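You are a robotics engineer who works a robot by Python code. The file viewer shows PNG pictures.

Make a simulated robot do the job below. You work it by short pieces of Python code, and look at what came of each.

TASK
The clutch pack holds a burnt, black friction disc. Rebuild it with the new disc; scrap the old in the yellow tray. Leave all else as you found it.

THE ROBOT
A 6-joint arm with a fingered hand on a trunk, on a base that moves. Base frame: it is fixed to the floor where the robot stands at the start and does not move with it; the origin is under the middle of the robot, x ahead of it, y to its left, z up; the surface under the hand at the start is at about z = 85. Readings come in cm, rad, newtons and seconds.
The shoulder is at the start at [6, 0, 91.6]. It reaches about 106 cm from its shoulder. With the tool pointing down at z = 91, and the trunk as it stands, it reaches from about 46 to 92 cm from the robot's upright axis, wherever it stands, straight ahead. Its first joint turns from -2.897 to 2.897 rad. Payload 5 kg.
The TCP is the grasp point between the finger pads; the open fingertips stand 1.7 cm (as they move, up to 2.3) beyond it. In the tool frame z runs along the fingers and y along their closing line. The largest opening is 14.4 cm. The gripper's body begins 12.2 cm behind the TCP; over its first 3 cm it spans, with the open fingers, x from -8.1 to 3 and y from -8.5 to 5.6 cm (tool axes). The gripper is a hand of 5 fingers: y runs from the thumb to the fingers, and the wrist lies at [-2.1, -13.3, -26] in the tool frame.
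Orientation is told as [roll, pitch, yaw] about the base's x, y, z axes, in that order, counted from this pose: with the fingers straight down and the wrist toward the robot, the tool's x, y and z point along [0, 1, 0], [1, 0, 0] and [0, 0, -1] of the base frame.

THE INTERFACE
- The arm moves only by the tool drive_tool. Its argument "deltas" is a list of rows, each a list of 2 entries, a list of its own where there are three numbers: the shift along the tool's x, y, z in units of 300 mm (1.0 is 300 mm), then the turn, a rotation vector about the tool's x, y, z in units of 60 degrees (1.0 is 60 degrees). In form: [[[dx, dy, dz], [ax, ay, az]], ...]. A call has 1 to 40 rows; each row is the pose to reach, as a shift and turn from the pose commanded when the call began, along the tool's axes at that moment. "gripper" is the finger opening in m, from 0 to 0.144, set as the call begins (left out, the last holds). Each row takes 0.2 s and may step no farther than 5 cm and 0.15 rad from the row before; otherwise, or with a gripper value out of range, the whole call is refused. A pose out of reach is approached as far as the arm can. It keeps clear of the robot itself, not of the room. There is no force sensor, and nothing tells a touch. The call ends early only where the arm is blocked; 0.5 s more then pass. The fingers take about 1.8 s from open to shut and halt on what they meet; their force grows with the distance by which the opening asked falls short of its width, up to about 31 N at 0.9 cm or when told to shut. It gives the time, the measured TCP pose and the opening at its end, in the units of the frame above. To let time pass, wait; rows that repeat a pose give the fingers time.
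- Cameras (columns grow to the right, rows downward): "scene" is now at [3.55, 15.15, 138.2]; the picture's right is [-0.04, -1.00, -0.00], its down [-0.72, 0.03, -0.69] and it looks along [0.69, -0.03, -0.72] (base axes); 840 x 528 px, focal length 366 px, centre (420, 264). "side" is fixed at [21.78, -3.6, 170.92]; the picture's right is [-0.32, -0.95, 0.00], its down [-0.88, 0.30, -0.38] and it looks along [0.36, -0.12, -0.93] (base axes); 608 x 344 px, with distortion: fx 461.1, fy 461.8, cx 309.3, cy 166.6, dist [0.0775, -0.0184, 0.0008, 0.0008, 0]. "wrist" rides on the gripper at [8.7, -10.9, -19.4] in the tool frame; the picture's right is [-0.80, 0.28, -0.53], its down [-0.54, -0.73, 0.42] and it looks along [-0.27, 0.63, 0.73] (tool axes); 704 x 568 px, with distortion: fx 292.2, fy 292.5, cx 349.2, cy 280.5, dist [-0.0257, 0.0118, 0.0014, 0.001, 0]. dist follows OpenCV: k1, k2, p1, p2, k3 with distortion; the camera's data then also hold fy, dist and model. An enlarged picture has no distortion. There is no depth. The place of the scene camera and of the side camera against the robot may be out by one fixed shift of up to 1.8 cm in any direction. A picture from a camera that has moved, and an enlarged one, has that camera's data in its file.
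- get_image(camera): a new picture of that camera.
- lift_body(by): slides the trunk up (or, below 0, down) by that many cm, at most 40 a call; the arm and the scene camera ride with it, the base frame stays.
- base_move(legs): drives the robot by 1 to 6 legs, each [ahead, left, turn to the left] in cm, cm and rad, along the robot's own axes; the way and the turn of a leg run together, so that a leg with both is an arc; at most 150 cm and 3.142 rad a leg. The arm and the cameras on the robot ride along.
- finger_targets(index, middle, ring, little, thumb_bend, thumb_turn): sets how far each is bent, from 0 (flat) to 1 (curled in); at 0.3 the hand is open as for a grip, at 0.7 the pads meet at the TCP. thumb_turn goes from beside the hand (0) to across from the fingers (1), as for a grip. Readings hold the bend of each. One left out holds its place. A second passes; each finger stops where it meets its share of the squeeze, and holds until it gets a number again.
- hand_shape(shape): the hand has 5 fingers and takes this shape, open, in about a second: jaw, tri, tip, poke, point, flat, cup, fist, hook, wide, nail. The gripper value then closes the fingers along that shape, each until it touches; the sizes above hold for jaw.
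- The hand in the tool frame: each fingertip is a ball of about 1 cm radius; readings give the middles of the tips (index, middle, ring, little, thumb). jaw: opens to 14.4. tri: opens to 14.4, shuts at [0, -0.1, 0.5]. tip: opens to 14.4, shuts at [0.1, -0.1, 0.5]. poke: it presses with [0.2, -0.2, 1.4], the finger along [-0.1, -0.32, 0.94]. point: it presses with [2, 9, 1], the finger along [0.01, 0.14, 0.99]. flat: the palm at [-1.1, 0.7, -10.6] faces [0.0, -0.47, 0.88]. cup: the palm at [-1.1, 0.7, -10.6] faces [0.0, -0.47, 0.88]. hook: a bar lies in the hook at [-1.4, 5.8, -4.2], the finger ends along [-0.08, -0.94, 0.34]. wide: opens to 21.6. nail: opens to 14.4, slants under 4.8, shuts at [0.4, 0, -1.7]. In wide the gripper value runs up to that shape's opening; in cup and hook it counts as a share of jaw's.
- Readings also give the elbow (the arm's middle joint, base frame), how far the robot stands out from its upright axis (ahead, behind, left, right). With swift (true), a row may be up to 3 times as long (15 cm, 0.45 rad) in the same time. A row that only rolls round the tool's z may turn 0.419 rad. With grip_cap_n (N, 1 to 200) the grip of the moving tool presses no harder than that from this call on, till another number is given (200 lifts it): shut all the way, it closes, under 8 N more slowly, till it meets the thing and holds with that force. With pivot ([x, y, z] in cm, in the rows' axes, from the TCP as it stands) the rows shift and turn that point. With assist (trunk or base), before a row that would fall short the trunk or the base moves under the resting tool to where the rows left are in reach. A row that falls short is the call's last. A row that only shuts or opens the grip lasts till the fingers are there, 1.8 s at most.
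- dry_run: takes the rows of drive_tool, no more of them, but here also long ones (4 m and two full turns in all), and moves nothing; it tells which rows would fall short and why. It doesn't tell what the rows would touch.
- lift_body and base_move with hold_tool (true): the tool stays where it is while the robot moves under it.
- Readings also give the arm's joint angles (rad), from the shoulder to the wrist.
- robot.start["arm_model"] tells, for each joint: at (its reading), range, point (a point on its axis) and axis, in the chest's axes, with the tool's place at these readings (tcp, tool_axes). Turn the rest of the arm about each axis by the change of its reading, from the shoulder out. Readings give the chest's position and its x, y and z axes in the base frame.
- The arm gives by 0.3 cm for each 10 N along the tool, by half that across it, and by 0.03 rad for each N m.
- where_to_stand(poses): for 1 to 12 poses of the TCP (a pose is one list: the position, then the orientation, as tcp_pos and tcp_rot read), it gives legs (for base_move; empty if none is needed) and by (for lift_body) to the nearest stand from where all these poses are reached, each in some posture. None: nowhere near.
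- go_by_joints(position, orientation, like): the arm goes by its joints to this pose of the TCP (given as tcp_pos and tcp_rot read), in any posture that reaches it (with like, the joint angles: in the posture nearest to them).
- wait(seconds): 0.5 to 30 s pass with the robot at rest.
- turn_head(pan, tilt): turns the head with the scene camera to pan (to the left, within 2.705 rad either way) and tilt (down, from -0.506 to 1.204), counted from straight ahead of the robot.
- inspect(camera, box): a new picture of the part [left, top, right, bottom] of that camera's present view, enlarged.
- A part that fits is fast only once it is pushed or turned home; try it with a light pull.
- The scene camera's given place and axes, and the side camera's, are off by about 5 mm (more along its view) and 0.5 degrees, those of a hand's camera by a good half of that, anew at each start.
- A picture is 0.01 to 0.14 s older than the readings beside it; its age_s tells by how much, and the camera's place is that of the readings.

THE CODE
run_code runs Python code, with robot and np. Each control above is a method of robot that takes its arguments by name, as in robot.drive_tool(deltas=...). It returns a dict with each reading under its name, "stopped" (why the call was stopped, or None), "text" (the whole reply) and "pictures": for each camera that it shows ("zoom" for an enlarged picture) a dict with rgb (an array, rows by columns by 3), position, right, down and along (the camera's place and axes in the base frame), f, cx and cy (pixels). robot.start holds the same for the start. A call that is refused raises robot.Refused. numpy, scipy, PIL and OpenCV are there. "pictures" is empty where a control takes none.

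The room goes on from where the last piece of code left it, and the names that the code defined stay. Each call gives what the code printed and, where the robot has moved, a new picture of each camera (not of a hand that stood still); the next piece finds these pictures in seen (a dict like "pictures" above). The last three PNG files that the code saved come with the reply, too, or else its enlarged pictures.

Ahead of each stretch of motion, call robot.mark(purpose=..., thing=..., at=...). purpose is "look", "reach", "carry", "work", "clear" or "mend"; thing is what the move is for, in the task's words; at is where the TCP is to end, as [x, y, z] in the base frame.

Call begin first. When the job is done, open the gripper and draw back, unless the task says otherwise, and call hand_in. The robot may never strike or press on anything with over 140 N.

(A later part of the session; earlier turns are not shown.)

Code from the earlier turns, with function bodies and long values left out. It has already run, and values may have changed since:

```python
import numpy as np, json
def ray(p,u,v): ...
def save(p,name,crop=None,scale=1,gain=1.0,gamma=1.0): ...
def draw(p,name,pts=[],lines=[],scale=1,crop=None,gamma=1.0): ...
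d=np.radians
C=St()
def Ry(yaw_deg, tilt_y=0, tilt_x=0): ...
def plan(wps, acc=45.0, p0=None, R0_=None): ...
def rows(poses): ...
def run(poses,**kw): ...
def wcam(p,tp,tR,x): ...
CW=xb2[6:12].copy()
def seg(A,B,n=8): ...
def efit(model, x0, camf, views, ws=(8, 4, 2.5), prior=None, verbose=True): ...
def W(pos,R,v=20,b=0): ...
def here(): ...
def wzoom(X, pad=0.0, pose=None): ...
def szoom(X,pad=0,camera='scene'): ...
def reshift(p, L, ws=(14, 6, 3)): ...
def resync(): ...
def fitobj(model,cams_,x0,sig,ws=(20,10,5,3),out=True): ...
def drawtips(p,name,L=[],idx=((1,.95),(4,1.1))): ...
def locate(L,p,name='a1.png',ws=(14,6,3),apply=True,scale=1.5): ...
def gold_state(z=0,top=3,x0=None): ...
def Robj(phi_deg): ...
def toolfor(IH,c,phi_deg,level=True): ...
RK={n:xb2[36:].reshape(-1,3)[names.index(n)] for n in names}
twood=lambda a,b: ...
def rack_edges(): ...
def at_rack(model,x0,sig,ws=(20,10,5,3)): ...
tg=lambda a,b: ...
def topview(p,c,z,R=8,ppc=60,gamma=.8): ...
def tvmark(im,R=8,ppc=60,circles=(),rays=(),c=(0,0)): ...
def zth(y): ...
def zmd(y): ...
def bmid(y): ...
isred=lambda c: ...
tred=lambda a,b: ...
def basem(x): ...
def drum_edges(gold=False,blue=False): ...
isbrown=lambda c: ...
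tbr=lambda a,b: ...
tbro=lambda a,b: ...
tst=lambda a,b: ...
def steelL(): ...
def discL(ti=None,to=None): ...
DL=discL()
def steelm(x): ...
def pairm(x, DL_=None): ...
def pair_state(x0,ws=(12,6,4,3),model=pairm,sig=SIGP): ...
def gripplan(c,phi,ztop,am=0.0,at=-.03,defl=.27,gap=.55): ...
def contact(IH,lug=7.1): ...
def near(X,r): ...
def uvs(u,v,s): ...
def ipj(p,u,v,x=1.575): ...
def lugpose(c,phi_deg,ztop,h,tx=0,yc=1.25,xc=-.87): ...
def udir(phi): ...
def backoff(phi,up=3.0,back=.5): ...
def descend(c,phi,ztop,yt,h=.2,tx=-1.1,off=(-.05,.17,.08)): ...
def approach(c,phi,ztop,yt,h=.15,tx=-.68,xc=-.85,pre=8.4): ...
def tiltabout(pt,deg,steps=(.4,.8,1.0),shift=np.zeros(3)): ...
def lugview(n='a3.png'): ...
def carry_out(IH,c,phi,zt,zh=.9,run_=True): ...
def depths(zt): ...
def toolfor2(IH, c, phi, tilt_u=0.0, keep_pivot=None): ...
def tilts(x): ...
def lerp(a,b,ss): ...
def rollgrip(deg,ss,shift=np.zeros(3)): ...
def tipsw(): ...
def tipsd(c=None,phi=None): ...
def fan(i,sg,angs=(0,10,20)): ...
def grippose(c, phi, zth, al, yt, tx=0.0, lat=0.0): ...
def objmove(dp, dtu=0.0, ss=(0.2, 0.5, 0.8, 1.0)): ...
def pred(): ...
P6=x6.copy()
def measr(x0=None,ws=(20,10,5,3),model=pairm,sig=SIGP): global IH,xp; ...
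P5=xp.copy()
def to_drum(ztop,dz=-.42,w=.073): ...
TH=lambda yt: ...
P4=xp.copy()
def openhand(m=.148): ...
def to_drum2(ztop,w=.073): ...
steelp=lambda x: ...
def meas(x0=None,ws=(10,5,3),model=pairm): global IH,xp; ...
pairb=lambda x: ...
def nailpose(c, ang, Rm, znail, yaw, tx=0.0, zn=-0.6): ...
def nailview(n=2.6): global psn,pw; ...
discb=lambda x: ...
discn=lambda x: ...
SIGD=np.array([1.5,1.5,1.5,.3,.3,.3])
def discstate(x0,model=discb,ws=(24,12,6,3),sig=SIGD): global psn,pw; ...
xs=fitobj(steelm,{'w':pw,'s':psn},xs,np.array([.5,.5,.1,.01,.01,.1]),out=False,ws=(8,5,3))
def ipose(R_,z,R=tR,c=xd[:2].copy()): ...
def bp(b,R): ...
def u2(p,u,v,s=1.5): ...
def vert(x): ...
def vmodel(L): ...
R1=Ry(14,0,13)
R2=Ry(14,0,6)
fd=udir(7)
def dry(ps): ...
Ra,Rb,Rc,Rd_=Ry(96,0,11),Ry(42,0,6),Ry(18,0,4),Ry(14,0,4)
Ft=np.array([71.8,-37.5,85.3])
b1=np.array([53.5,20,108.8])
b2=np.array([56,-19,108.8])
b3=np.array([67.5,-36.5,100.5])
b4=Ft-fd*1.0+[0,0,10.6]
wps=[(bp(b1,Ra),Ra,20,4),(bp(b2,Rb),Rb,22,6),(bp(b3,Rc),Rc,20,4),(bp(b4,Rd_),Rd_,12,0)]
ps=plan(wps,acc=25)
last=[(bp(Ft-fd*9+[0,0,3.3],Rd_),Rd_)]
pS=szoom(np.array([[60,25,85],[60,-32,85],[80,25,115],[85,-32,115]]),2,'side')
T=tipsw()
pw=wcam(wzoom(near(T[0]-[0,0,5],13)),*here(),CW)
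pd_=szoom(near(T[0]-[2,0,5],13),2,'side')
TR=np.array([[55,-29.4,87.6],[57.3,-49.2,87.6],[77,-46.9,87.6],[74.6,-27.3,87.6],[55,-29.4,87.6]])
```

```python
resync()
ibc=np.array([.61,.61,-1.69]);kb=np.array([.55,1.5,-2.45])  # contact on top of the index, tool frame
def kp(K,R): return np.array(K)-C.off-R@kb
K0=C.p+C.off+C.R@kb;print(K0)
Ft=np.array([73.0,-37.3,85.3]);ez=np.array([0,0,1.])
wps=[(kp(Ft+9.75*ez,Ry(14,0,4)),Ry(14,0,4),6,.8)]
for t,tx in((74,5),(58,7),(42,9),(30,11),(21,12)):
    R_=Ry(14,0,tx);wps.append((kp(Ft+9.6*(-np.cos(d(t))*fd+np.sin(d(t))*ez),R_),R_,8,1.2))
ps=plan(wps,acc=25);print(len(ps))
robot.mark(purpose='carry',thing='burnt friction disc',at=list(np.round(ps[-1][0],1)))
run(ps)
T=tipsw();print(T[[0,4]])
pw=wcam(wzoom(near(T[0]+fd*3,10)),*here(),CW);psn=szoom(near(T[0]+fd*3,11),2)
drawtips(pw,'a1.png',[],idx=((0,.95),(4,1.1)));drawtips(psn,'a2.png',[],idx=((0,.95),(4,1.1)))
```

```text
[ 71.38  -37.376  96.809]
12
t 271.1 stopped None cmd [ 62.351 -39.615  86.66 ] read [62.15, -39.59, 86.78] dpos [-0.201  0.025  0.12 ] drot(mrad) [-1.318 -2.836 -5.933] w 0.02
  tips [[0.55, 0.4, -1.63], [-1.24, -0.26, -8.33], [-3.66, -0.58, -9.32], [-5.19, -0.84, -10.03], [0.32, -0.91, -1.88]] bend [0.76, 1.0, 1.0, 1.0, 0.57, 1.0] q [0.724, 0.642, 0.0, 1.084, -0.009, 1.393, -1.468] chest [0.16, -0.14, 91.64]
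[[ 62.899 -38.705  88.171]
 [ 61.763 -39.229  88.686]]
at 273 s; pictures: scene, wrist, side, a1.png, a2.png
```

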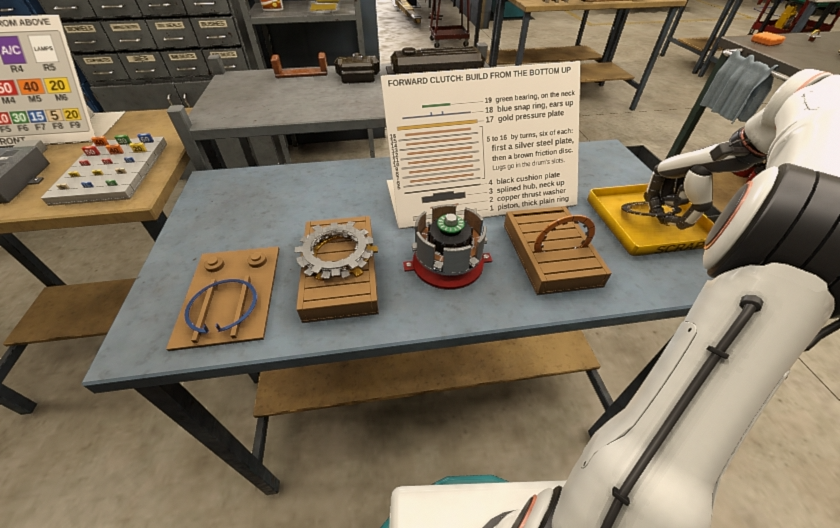

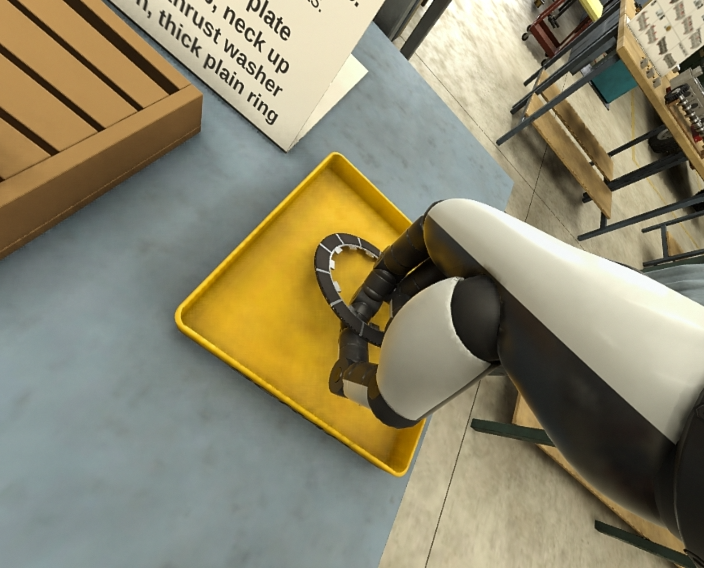

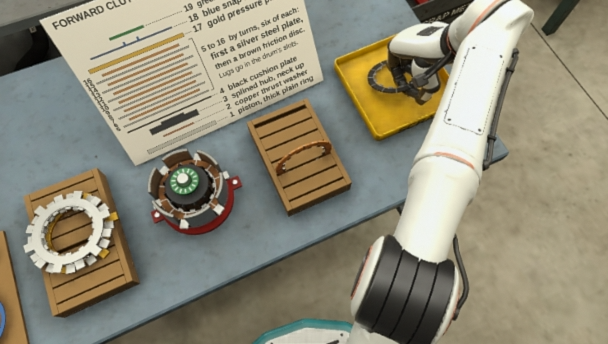

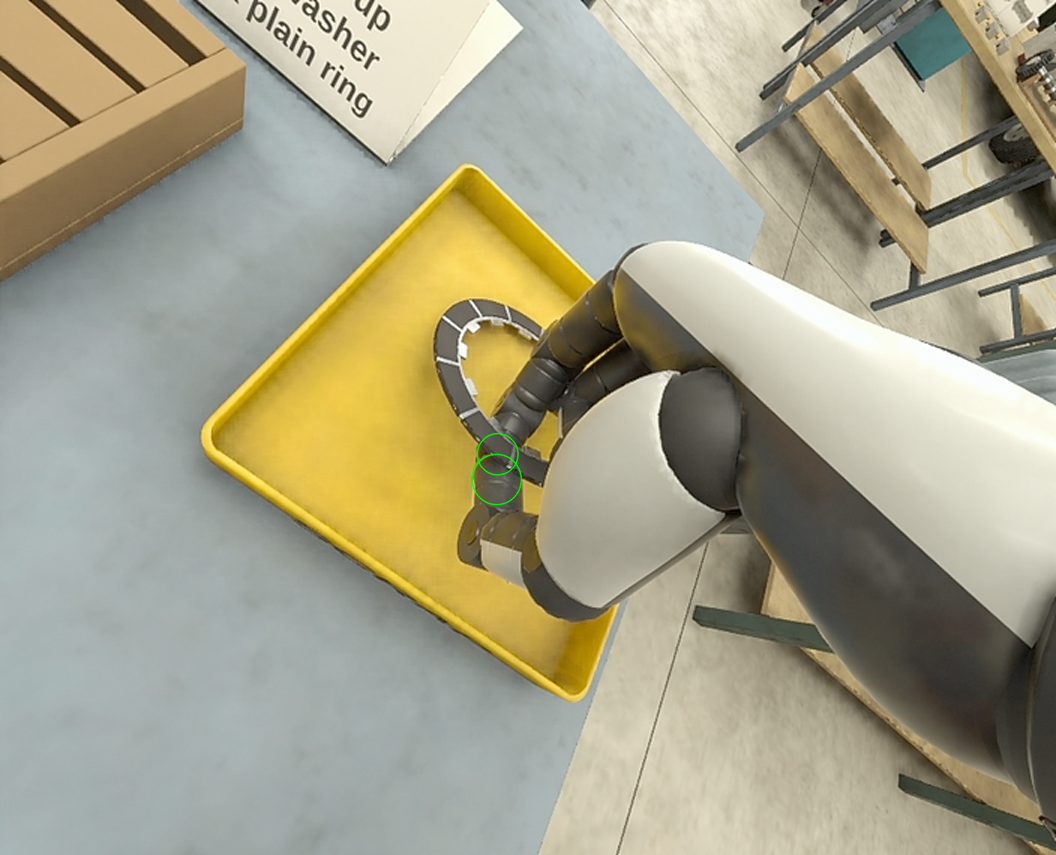

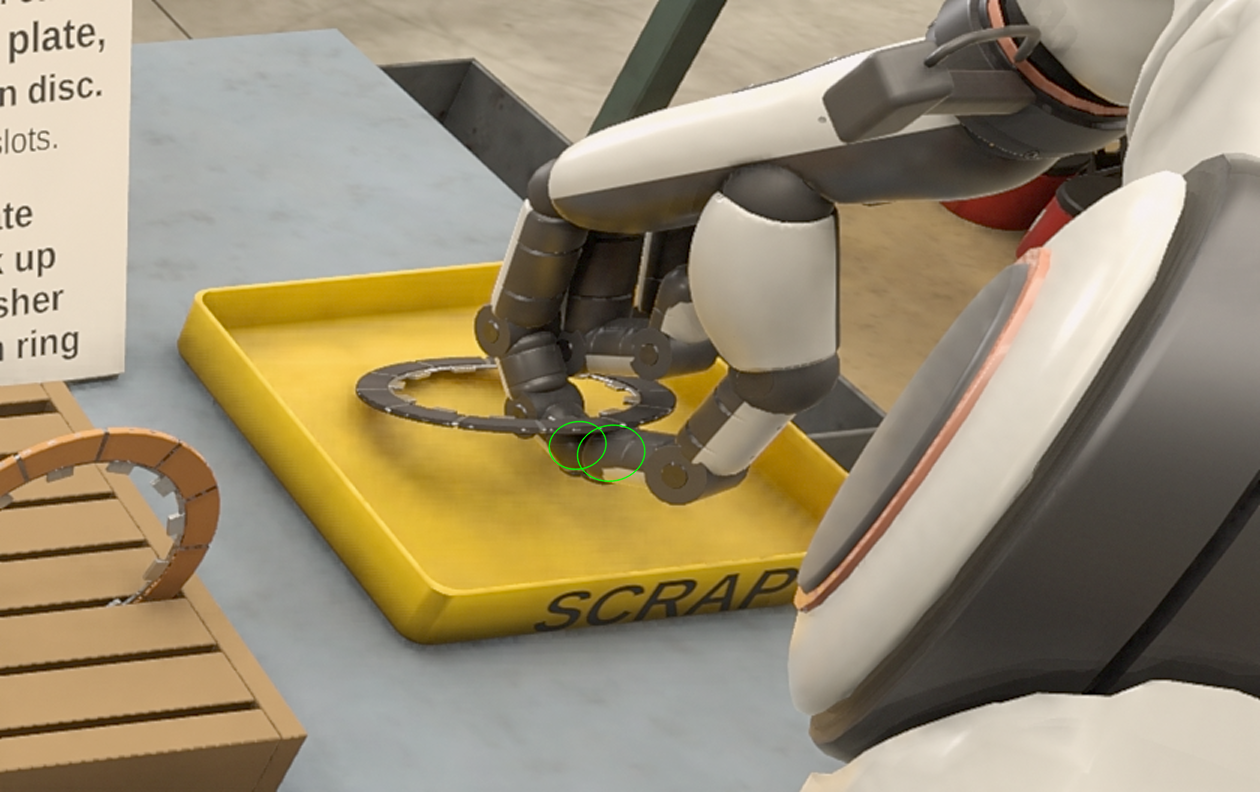

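```python
def freefit(x0,model,cams,ws=(30,20,12,6,3)):
    x=fitobj(model,cams,x0,SIGD,out=True,ws=ws);print('disc',x[:3],np.degrees(x[3:]));return x
rv=np.cross(-fd,ez)*d(22)
x1=freefit(np.r_[67.3,-38,87.6,rv[0],rv[1],d(7)],discb,{'w':pw,'s':psn})
p1=C.p-fd*2.4+[0,0,1.2]
robot.mark(purpose='clear',thing='burnt friction disc',at=list(np.round(p1,1)))
run([(C.p+(p1-C.p)*s,C.R) for s in (.2,.5,.8,1,1)],gripper=0.066,grip_cap_n=200)
T=tipsw();print(T[[0,4]])
pw=wcam(wzoom(near(np.array([66,-38,87.]),10)),*here(),CW);psn=szoom(near(np.array([65,-38,87.]),11),2)
drawtips(pw,'a1.png',[],idx=((0,.95),(4,1.1)));drawtips(psn,'a2.png',[],idx=((0,.95),(4,1.1)))
```

```text
n 283 med 0.74 inl 0.74
disc [ 67.04  -38.159  87.635] [-5.095 22.192  7.892]
t 275.4 stopped None cmd [ 59.969 -39.907  87.86 ] read [59.79, -39.72, 87.99] dpos [-0.179  0.187  0.13 ] drot(mrad) [-2.268 -3.07  -5.726] w 6.47
  tips [[-0.05, 4.33, 0.02], [-1.31, -0.53, -6.72], [-3.59, -0.98, -7.82], [-5.23, -1.04, -8.8], [-0.1, -4.3, -0.2]] bend [0.54, 0.93, 0.95, 0.96, 0.48, 1.0] q [0.75, 0.579, 0.0, 1.155, -0.003, 1.398, -1.497] chest [0.15, -0.14, 91.63]
[[ 64.054 -38.718  86.933]
 [ 55.923 -40.806  88.947]]
at 275 s; pictures: scene, wrist, side, a1.png, a2.png
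```

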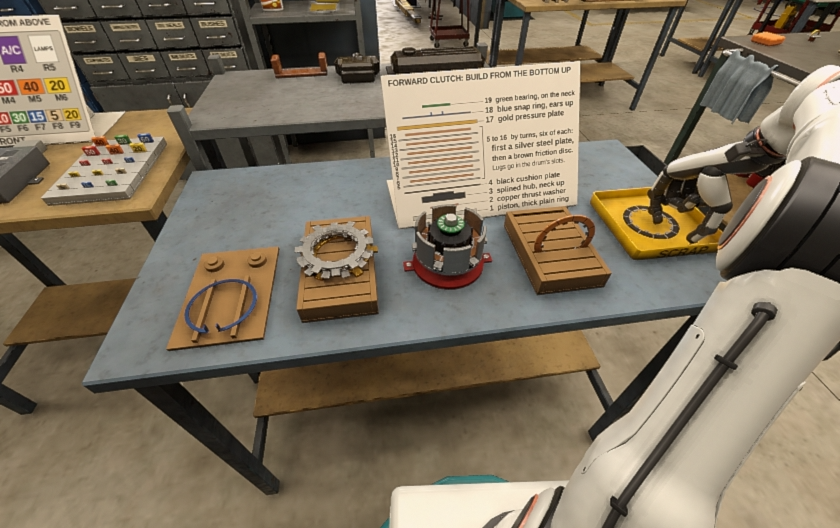

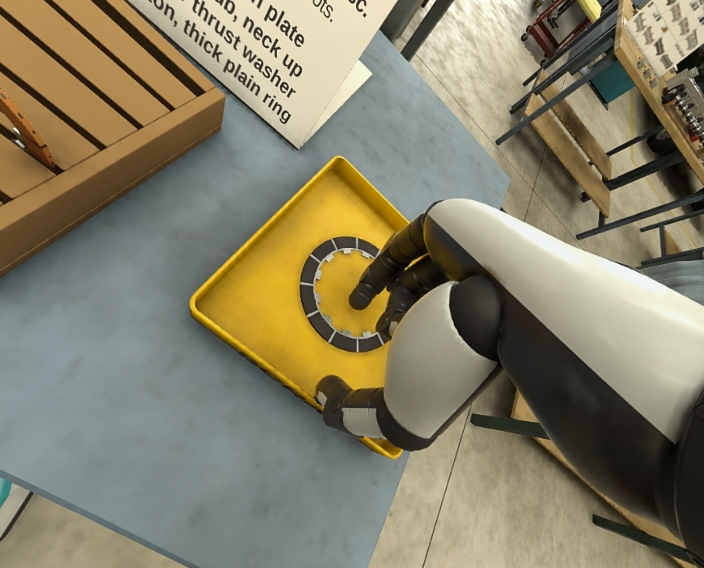

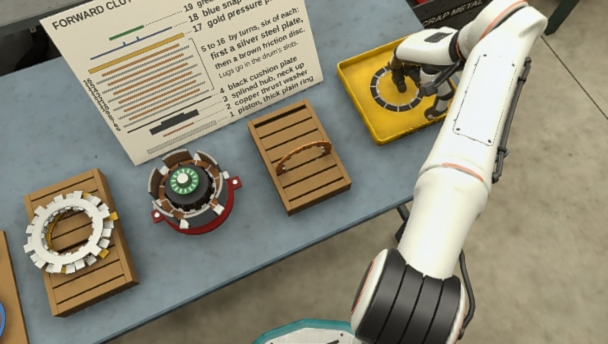

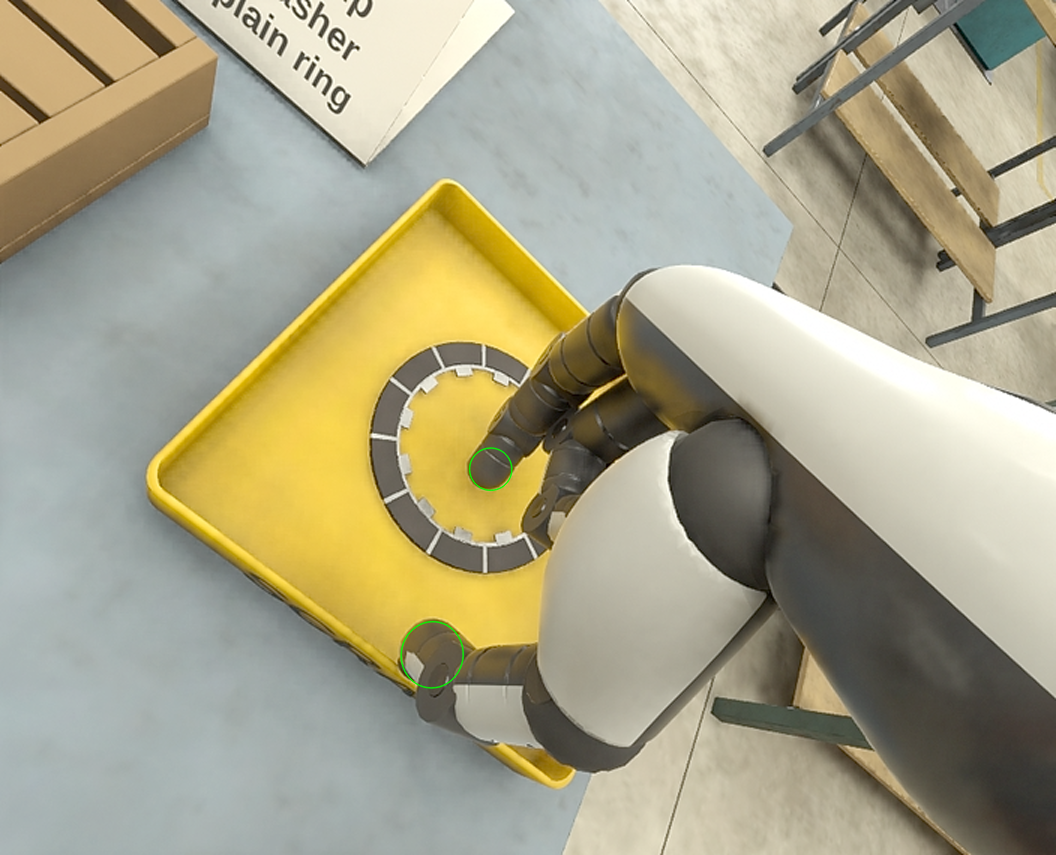

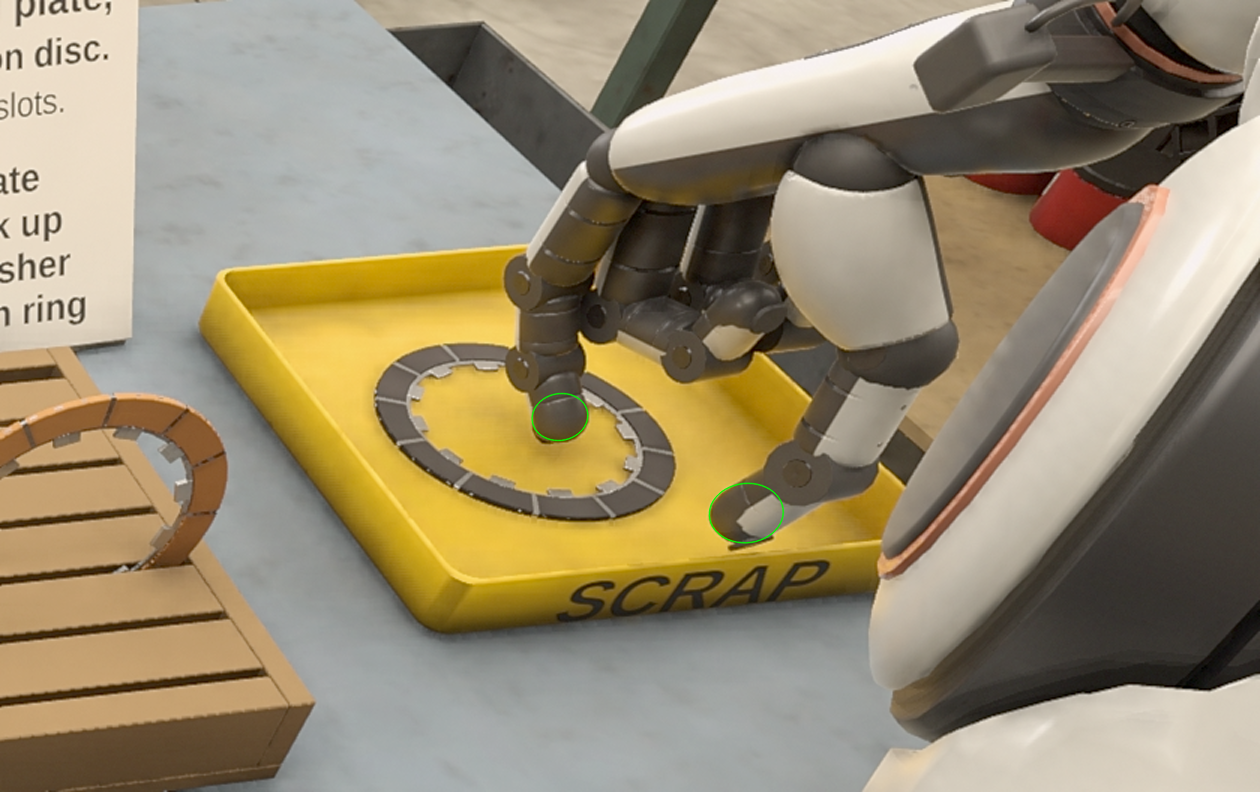

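```python
x2=freefit(np.r_[65.5,-38.5,85.6,0,0,d(7)],discb,{'w':pw,'s':psn})
pt=szoom(np.array([[52,-25,85],[55,-52,88],[79,-50,88],[77,-25,88]]),2,'side')
draw(pt,'a1.png',lines=[(np.concatenate([seg(TR[i],TR[i+1],10) for i in range(4)]),(255,0,0))],scale=1.5)
def rack_edgesR():
    FL,FR,BL,BR=[RK['RR_'+n] for n in('FL','FR','BL','BR')]
    return [('e',seg(A+(B-A)*.03,A+(B-A)*.97,40),twood) for A,B in((FL,FR),(FR,BR),(FL,BL),(BL,BR))]
NC=np.array([53.5,-13.8,91.3]);RRc=[RK['RR_'+n] for n in('FL','FR','BL','BR')]
pn=reshift(szoom(np.r_[near(NC,6.5),RRc],3),rack_edgesR());pd_=reshift(szoom(np.r_[near(NC,6.5),RRc],3,'side'),rack_edgesR())
x0=np.r_[NC,d(186.7),0,0]
for p,n in((pn,'a2.png'),(pd_,'a3.png')): draw(p,n,lines=[(X,(255,0,0)) for _,X,_ in vmodel(DL)(x0)+rack_edgesR()],scale=1.5,gamma=.8)
```

```text
n 435 med 0.63 inl 0.8
disc [ 65.185 -38.333  85.541] [-0.12   0.293  9.534]
n 114 med 0.3 inl 0.98
shift [-0.447  0.879]
n 158 med 0.46 inl 0.92
shift [-0.524 -0.469]
at 275 s; pictures: a1.png, a2.png, a3.png
```

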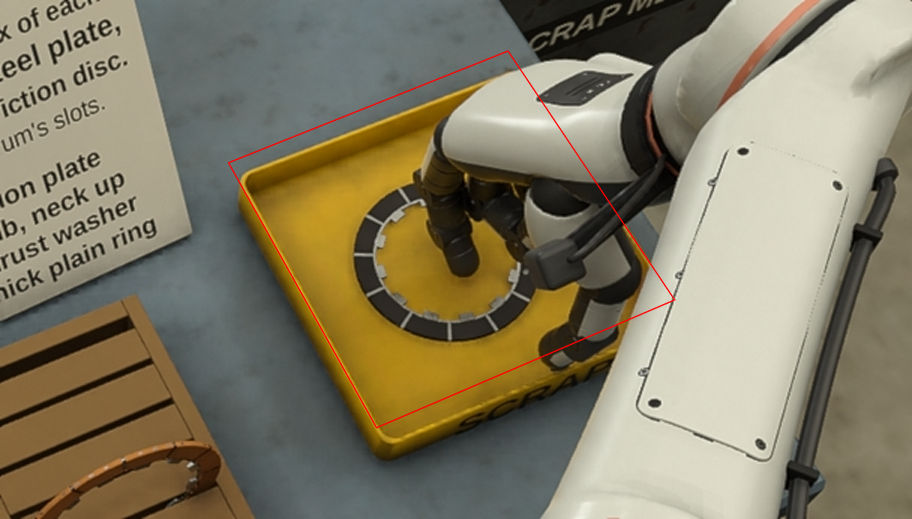

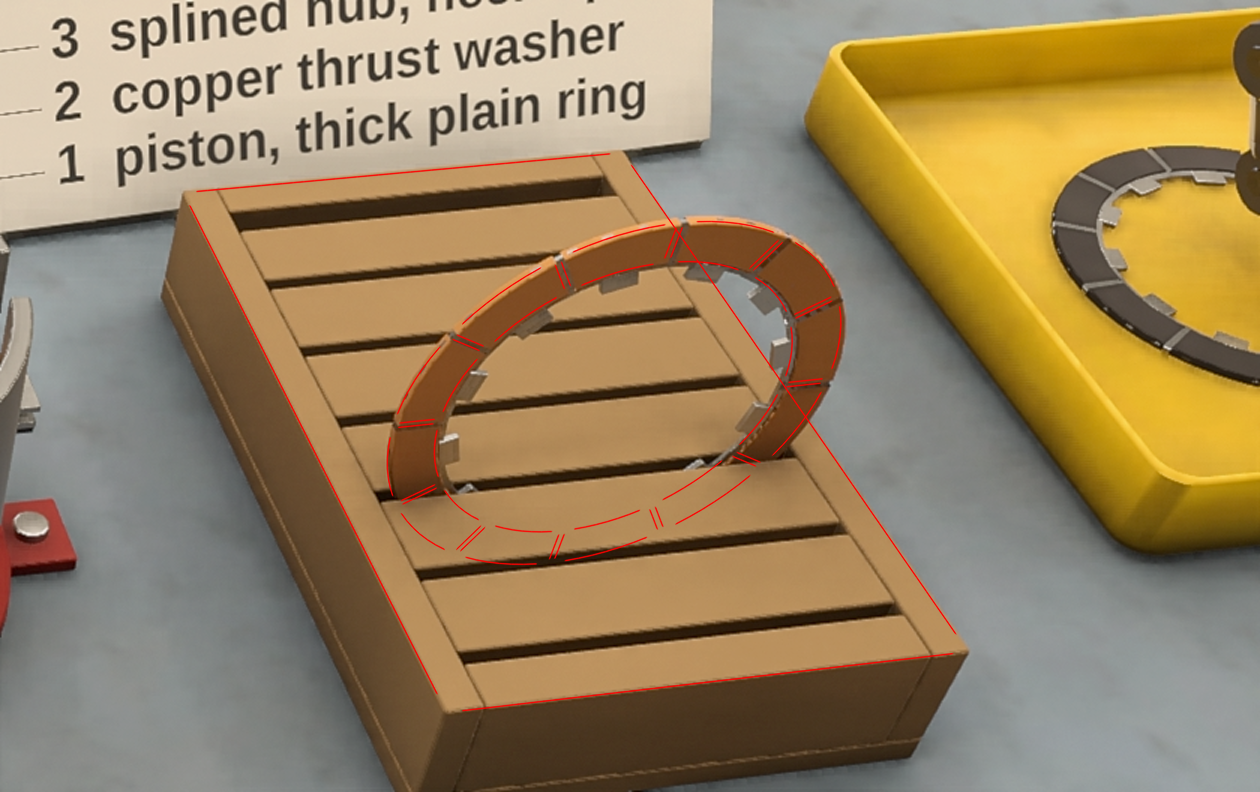

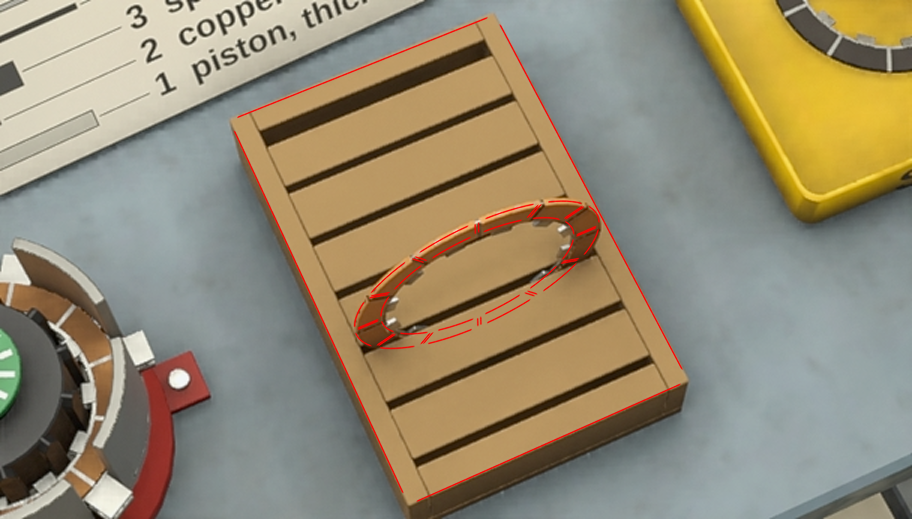

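```python
xn=efit(vmodel(DL),x0,lambda x,v:{'s':pn,'d':pd_}[v],['s','d'],ws=(8,5,3),prior=lambda x:(x-x0)/np.array([1,1,1,.1,.1,.2]))
print(xn[:3],np.degrees(xn[3:]))
for p,n in((pn,'a2.png'),(pd_,'a3.png')): draw(p,n,lines=[(X,(255,0,0)) for _,X,_ in vmodel(DL)(xn)],scale=1.5,gamma=.8)
print(xs,P4,P5,P6)
```

```text
n 155 med 0.24 inl 0.89
[ 53.253 -13.789  91.395] [186.924   0.437  -0.767]
[53.457 28.873 91.166 -0.007 -0.003  1.717] [53.467 28.82  90.685 -0.002  0.002  1.187 -0.003  0.007 -0.001] [53.459 28.755 90.159 -0.002 -0.001  1.973 -0.002  0.011  0.02 ] [53.523 28.828 89.698  0.     0.     1.451 -0.011  0.013 -0.   ]
at 275 s; pictures: a2.png, a3.png
```

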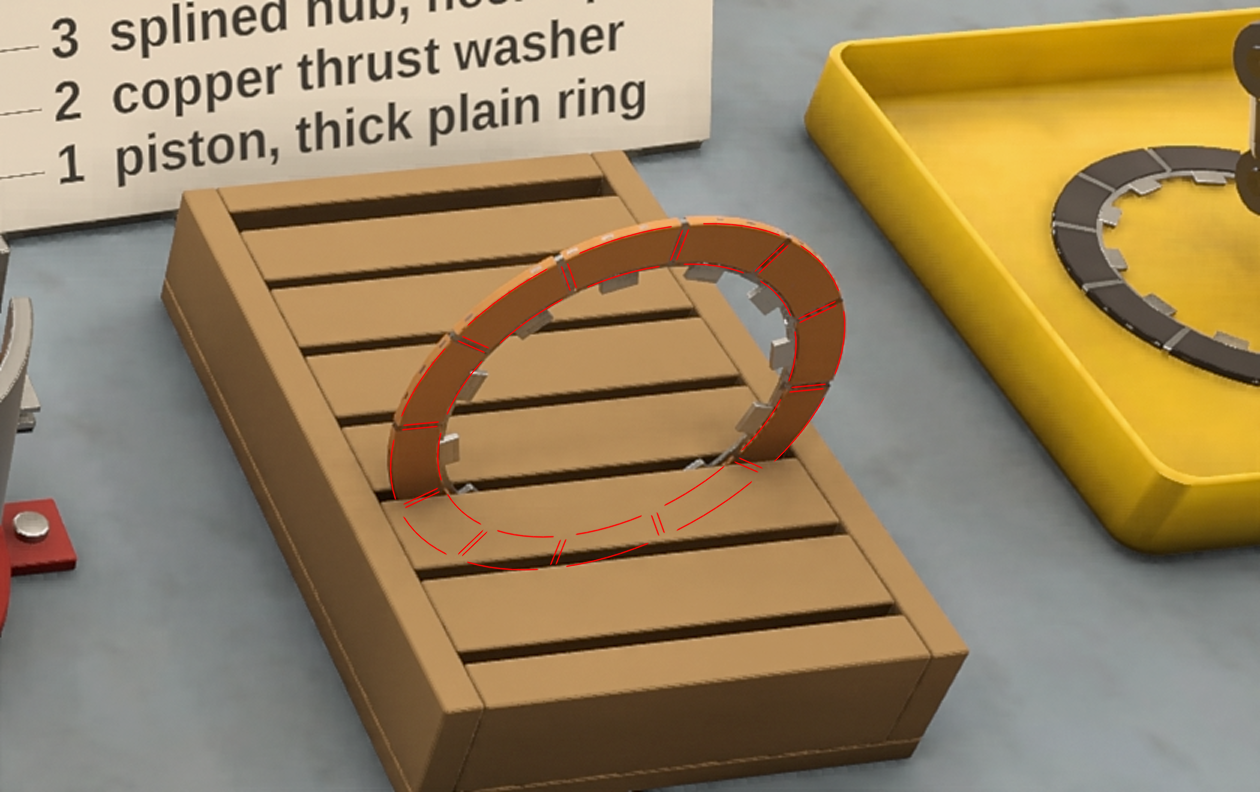

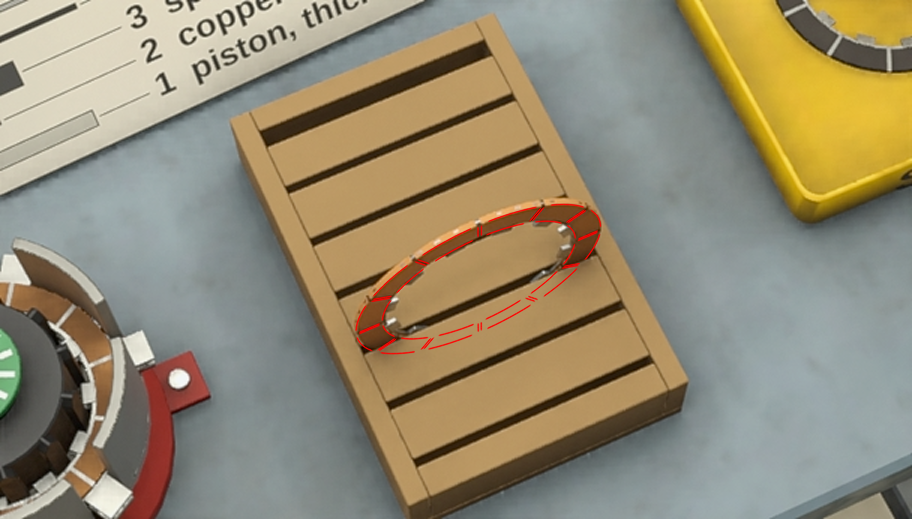

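```python
tp,tR=here()
def tt(a,b):
    o1,d1=ray(pw,*u2(pw,*a));o2,d2=ray(psn,*u2(psn,*b))
    A=np.c_[d1,-d2];s=np.linalg.lstsq(A,o2-o1,rcond=None)[0];X=(o1+s[0]*d1+o2+s[1]*d2)/2
    return (X-tp)@tR,np.linalg.norm(o1+s[0]*d1-o2-s[1]*d2)
print('mid DIP',tt((540,514),(681,356)),'ball',tt((490,468),(560,417)))
p_=wcam(wzoom(near(tp+tR@[-1,2,-3.5],4)),tp,tR,CW);q_=szoom(near(tp+tR@[-1,2,-3.5],4))
save(p_,'a1.png',scale=1.5,gamma=.55);save(q_,'a2.png',scale=1.5,gamma=.55)
```

```text
mid DIP (array([-0.506,  0.572, -4.253]), np.float64(0.1663392115501654)) ball (array([-0.028,  4.306,  0.002]), np.float64(0.059583079828526876))
at 275 s; pictures: a1.png, a2.png
```

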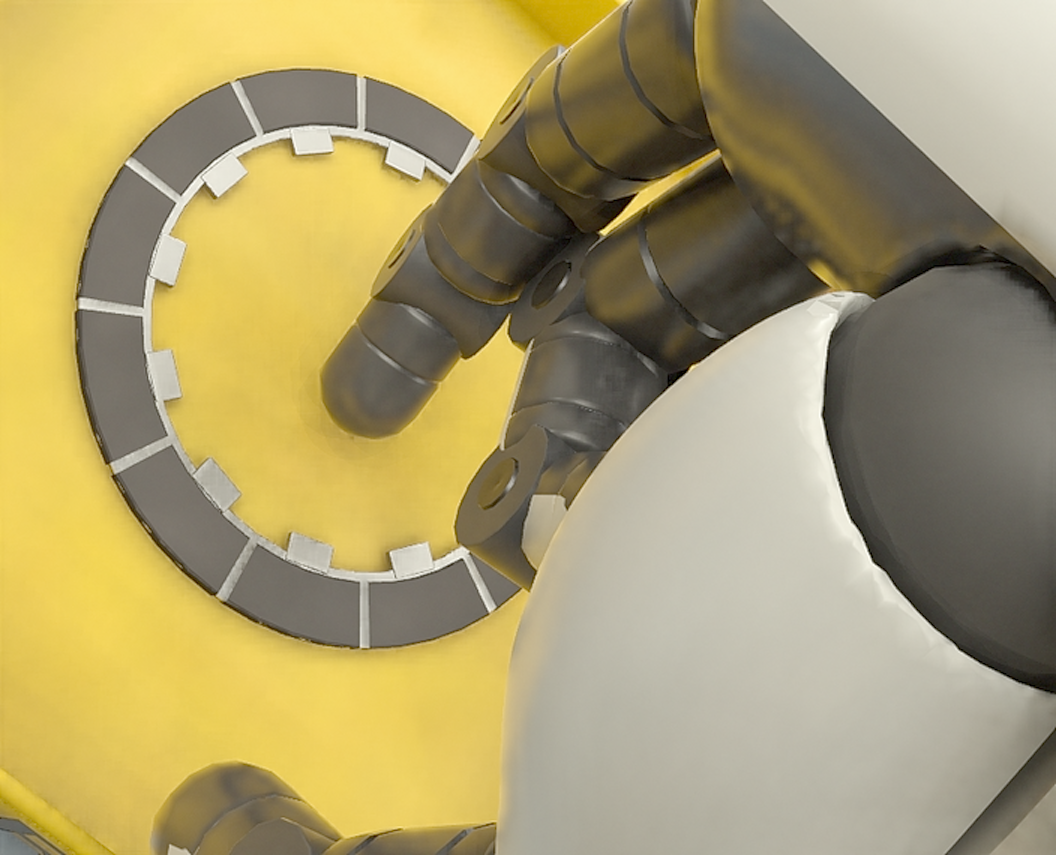

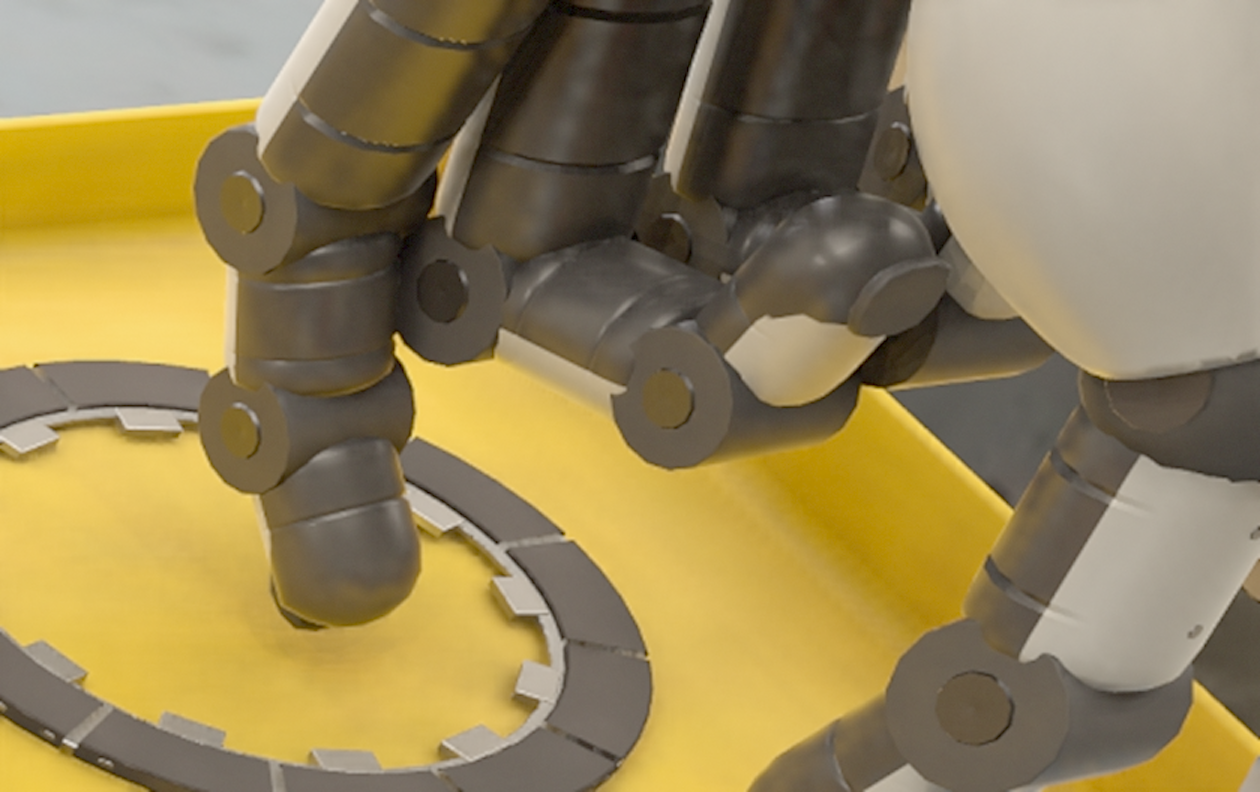

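```python
nN=udir(6.9);lN=np.cross(ez,nN)
RN=Ry(7.5,0,10)
mid=np.r_[xn[:2],0]+nN*.15-lN*0.03
tN=mid+nN*.35-lN*.5+[0,0,92.4]
C.off=np.array([-.1,.2,0.02])
wps=[(C.p+[0.3,0.5,6],C.R,15,3),W(tN+[1,-10,7.6],RN,25,4),W(tN+[0,0,7],RN,20,1.2),W(tN,RN,8)]
ps=plan(wps,acc=35);print(len(ps),robot.dry_run(deltas=rows(ps))['text'][:40])
robot.mark(purpose='reach',thing='new friction disc',at=list(np.round(ps[-1][0],1)))
run(ps,gripper=.032,grip_cap_n=12)
pw=locate(rack_edgesR(),wzoom(np.r_[near(NC,6.5),RRc],3),None)
T=tipsw();print(T[[0,4]],(T[[0,4]]-mid)@nN,(T[[0,4]]-mid)@lN)
drawtips(pw,'a1.png',vmodel(DL)(xn)+rack_edgesR(),idx=((0,.95),(4,1.1)))
p_=wcam(wzoom(near(T[0]-nN*2+[0,0,1],4)),*here(),CW);drawtips(p_,'a2.png',[],idx=((0,.95),(4,1.1)))
```

```text
17 every row is in reach
fingertips at the 
t 279.9 stopped None cmd [ 53.913 -14.456  92.38 ] read [53.85, -14.46, 92.53] dpos [-0.063 -0.004  0.15 ] drot(mrad) [-3.363  0.383  3.309] w 3.26
  tips [[0.3, 2.61, -1.63], [-1.22, -0.41, -6.73], [-3.46, -0.99, -7.77], [-5.13, -1.26, -8.65], [0.28, -2.71, -1.82]] bend [0.71, 0.93, 0.95, 0.96, 0.48, 1.0] q [0.417, -0.04, 0.0, 1.866, 0.002, 1.082, -0.979] chest [0.12, 0.0, 91.57]
n 146 med 0.14 inl 0.95
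tool corr [-0.002 -0.188  0.039] [-1.127  2.119  3.097] off [-0.102  0.012  0.059] offR [-1.489  1.5    4.406]
[[ 56.596 -13.75   93.587]
 [ 51.44  -14.466  94.7  ]] [ 3.174 -2.031] [-0.332 -0.424]
at 280 s; pictures: scene, wrist, side, a1.png, a2.png
```

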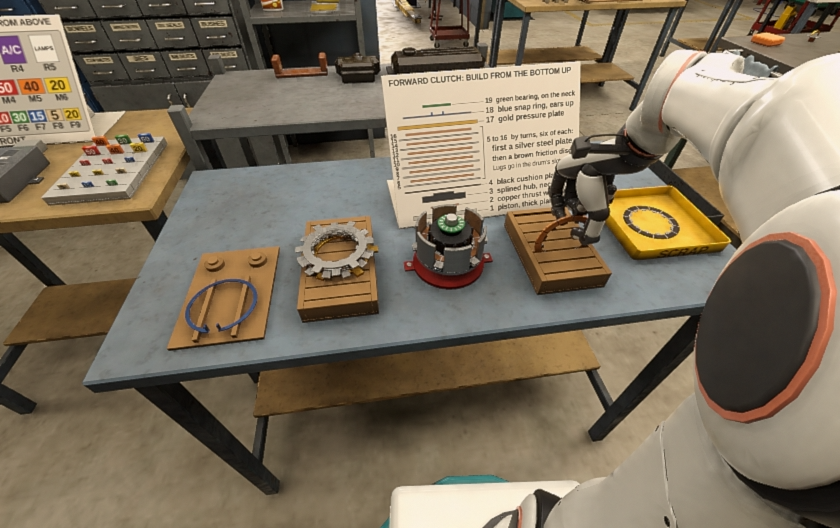

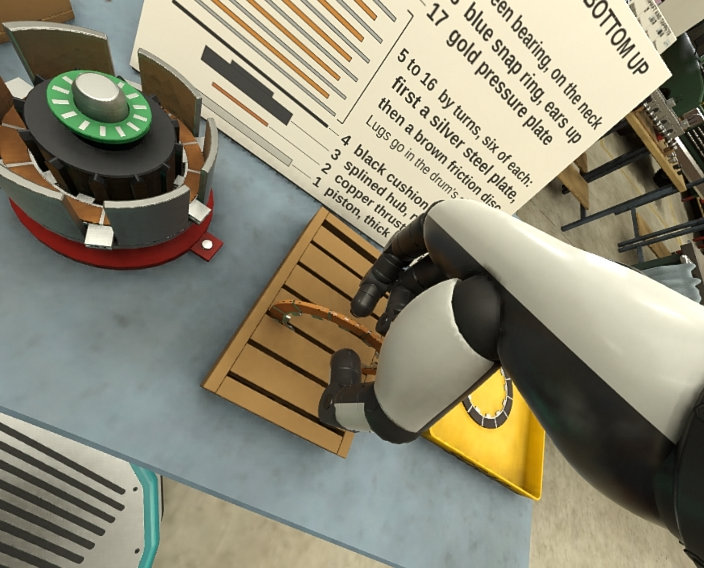

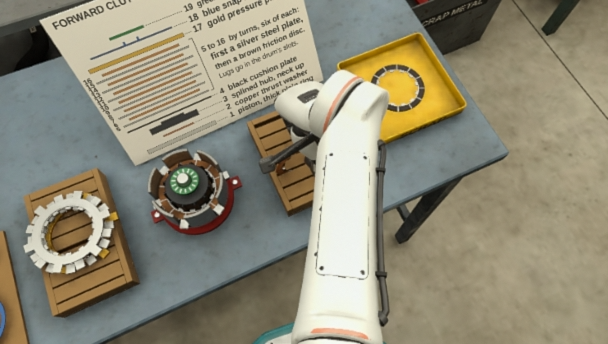

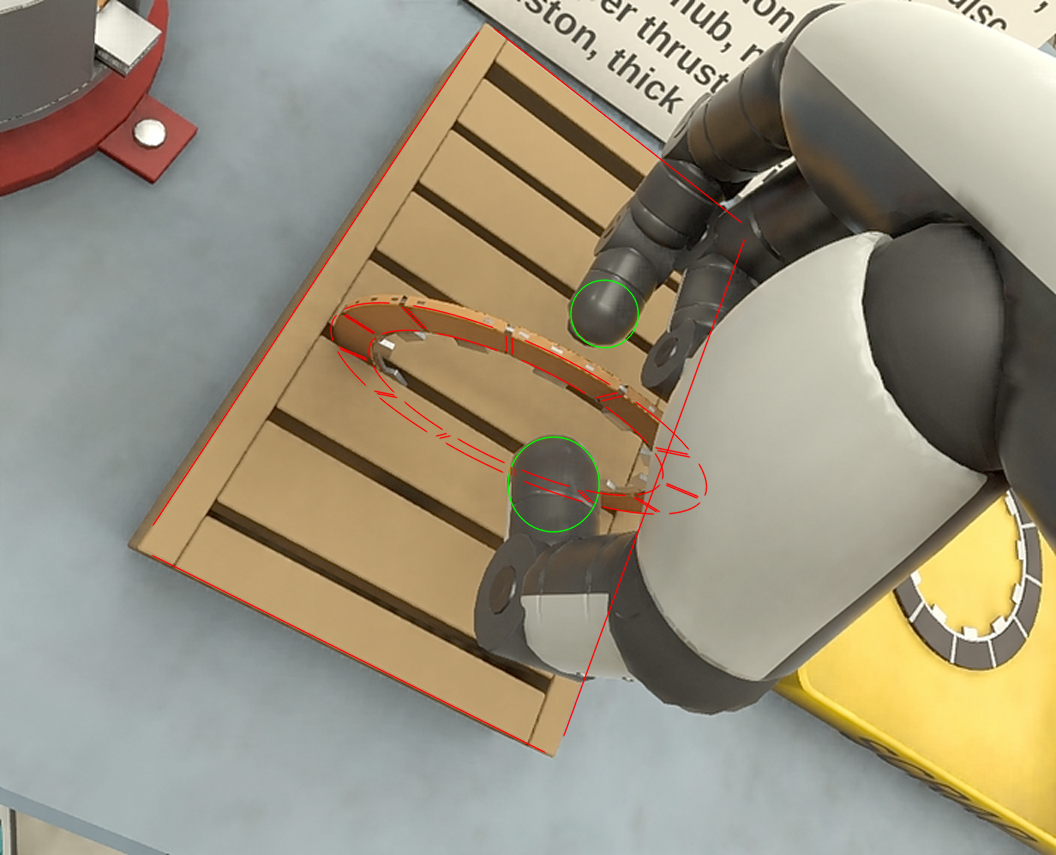

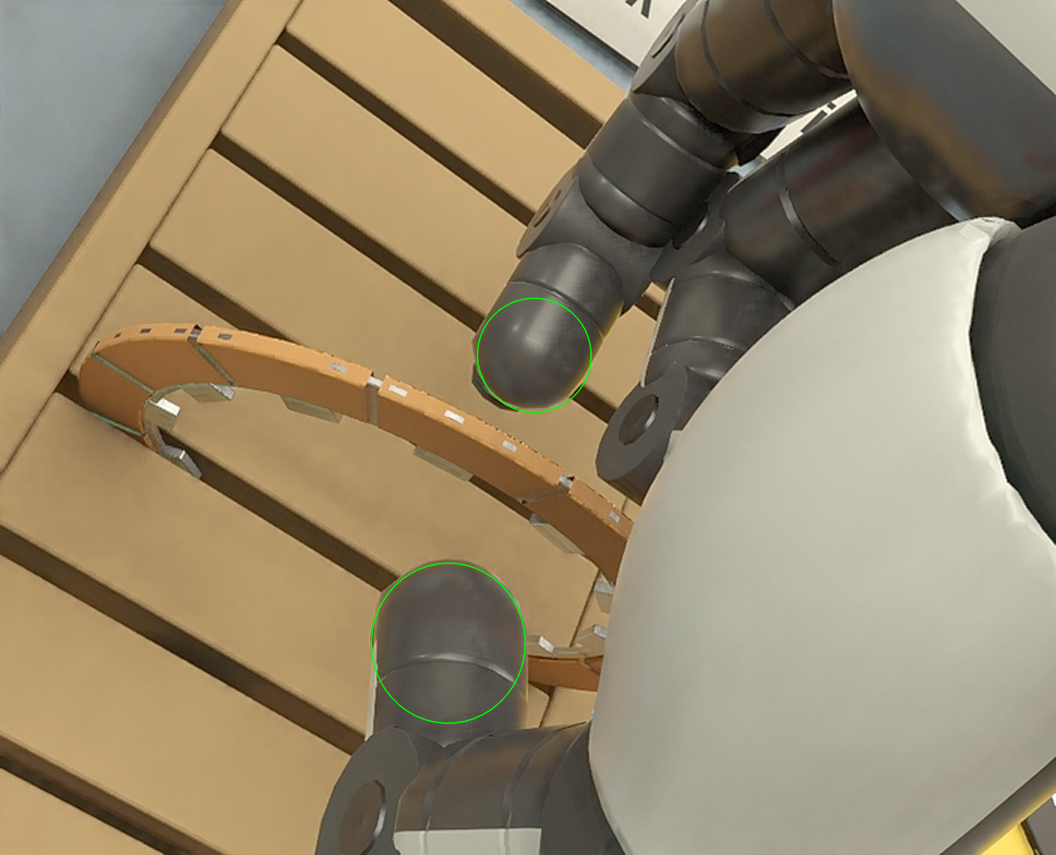

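```python
robot.mark(purpose='reach',thing='new friction disc',at=list(np.round(C.p,1)))
p1=C.p+lN*.12-[0,0,.08]
run([(p1,C.R)]*8,gripper=0.0,grip_cap_n=12)
T=tipsw();print(T[[0,4]],(T[[0,4]]-mid)@nN,(T[[0,4]]-mid)@lN)
p_=wcam(wzoom(near(T[0]+[0,0,1],4.5)),*here(),CW);drawtips(p_,'a1.png',vmodel(DL)(xn),idx=((0,.95),(4,1.1)))
q_=szoom(near(T[0]+[0,0,0],6));drawtips(q_,'a2.png',[],idx=((0,.95),(4,1.1)))
```

```text
t 282.0 stopped None cmd [ 53.899 -14.336  92.3  ] read [53.85, -14.31, 92.4] dpos [-0.049  0.026  0.1  ] drot(mrad) [-3.363  0.383  3.309] w 0.01
  tips [[0.55, 0.71, -1.6], [-1.09, -0.52, -6.79], [-3.5, -1.01, -7.92], [-5.17, -1.25, -8.85], [0.27, -1.08, -1.88]] bend [0.75, 0.93, 0.95, 0.97, 0.56, 1.0] q [0.414, -0.044, 0.0, 1.871, 0.003, 1.077, -0.976] chest [0.12, 0.0, 91.57]
[[ 54.689 -13.635  93.806]
 [ 53.028 -14.139  94.396]] [ 1.294 -0.416] [ 0.011 -0.29 ]
at 282 s; pictures: scene, wrist, side, a1.png, a2.png
```

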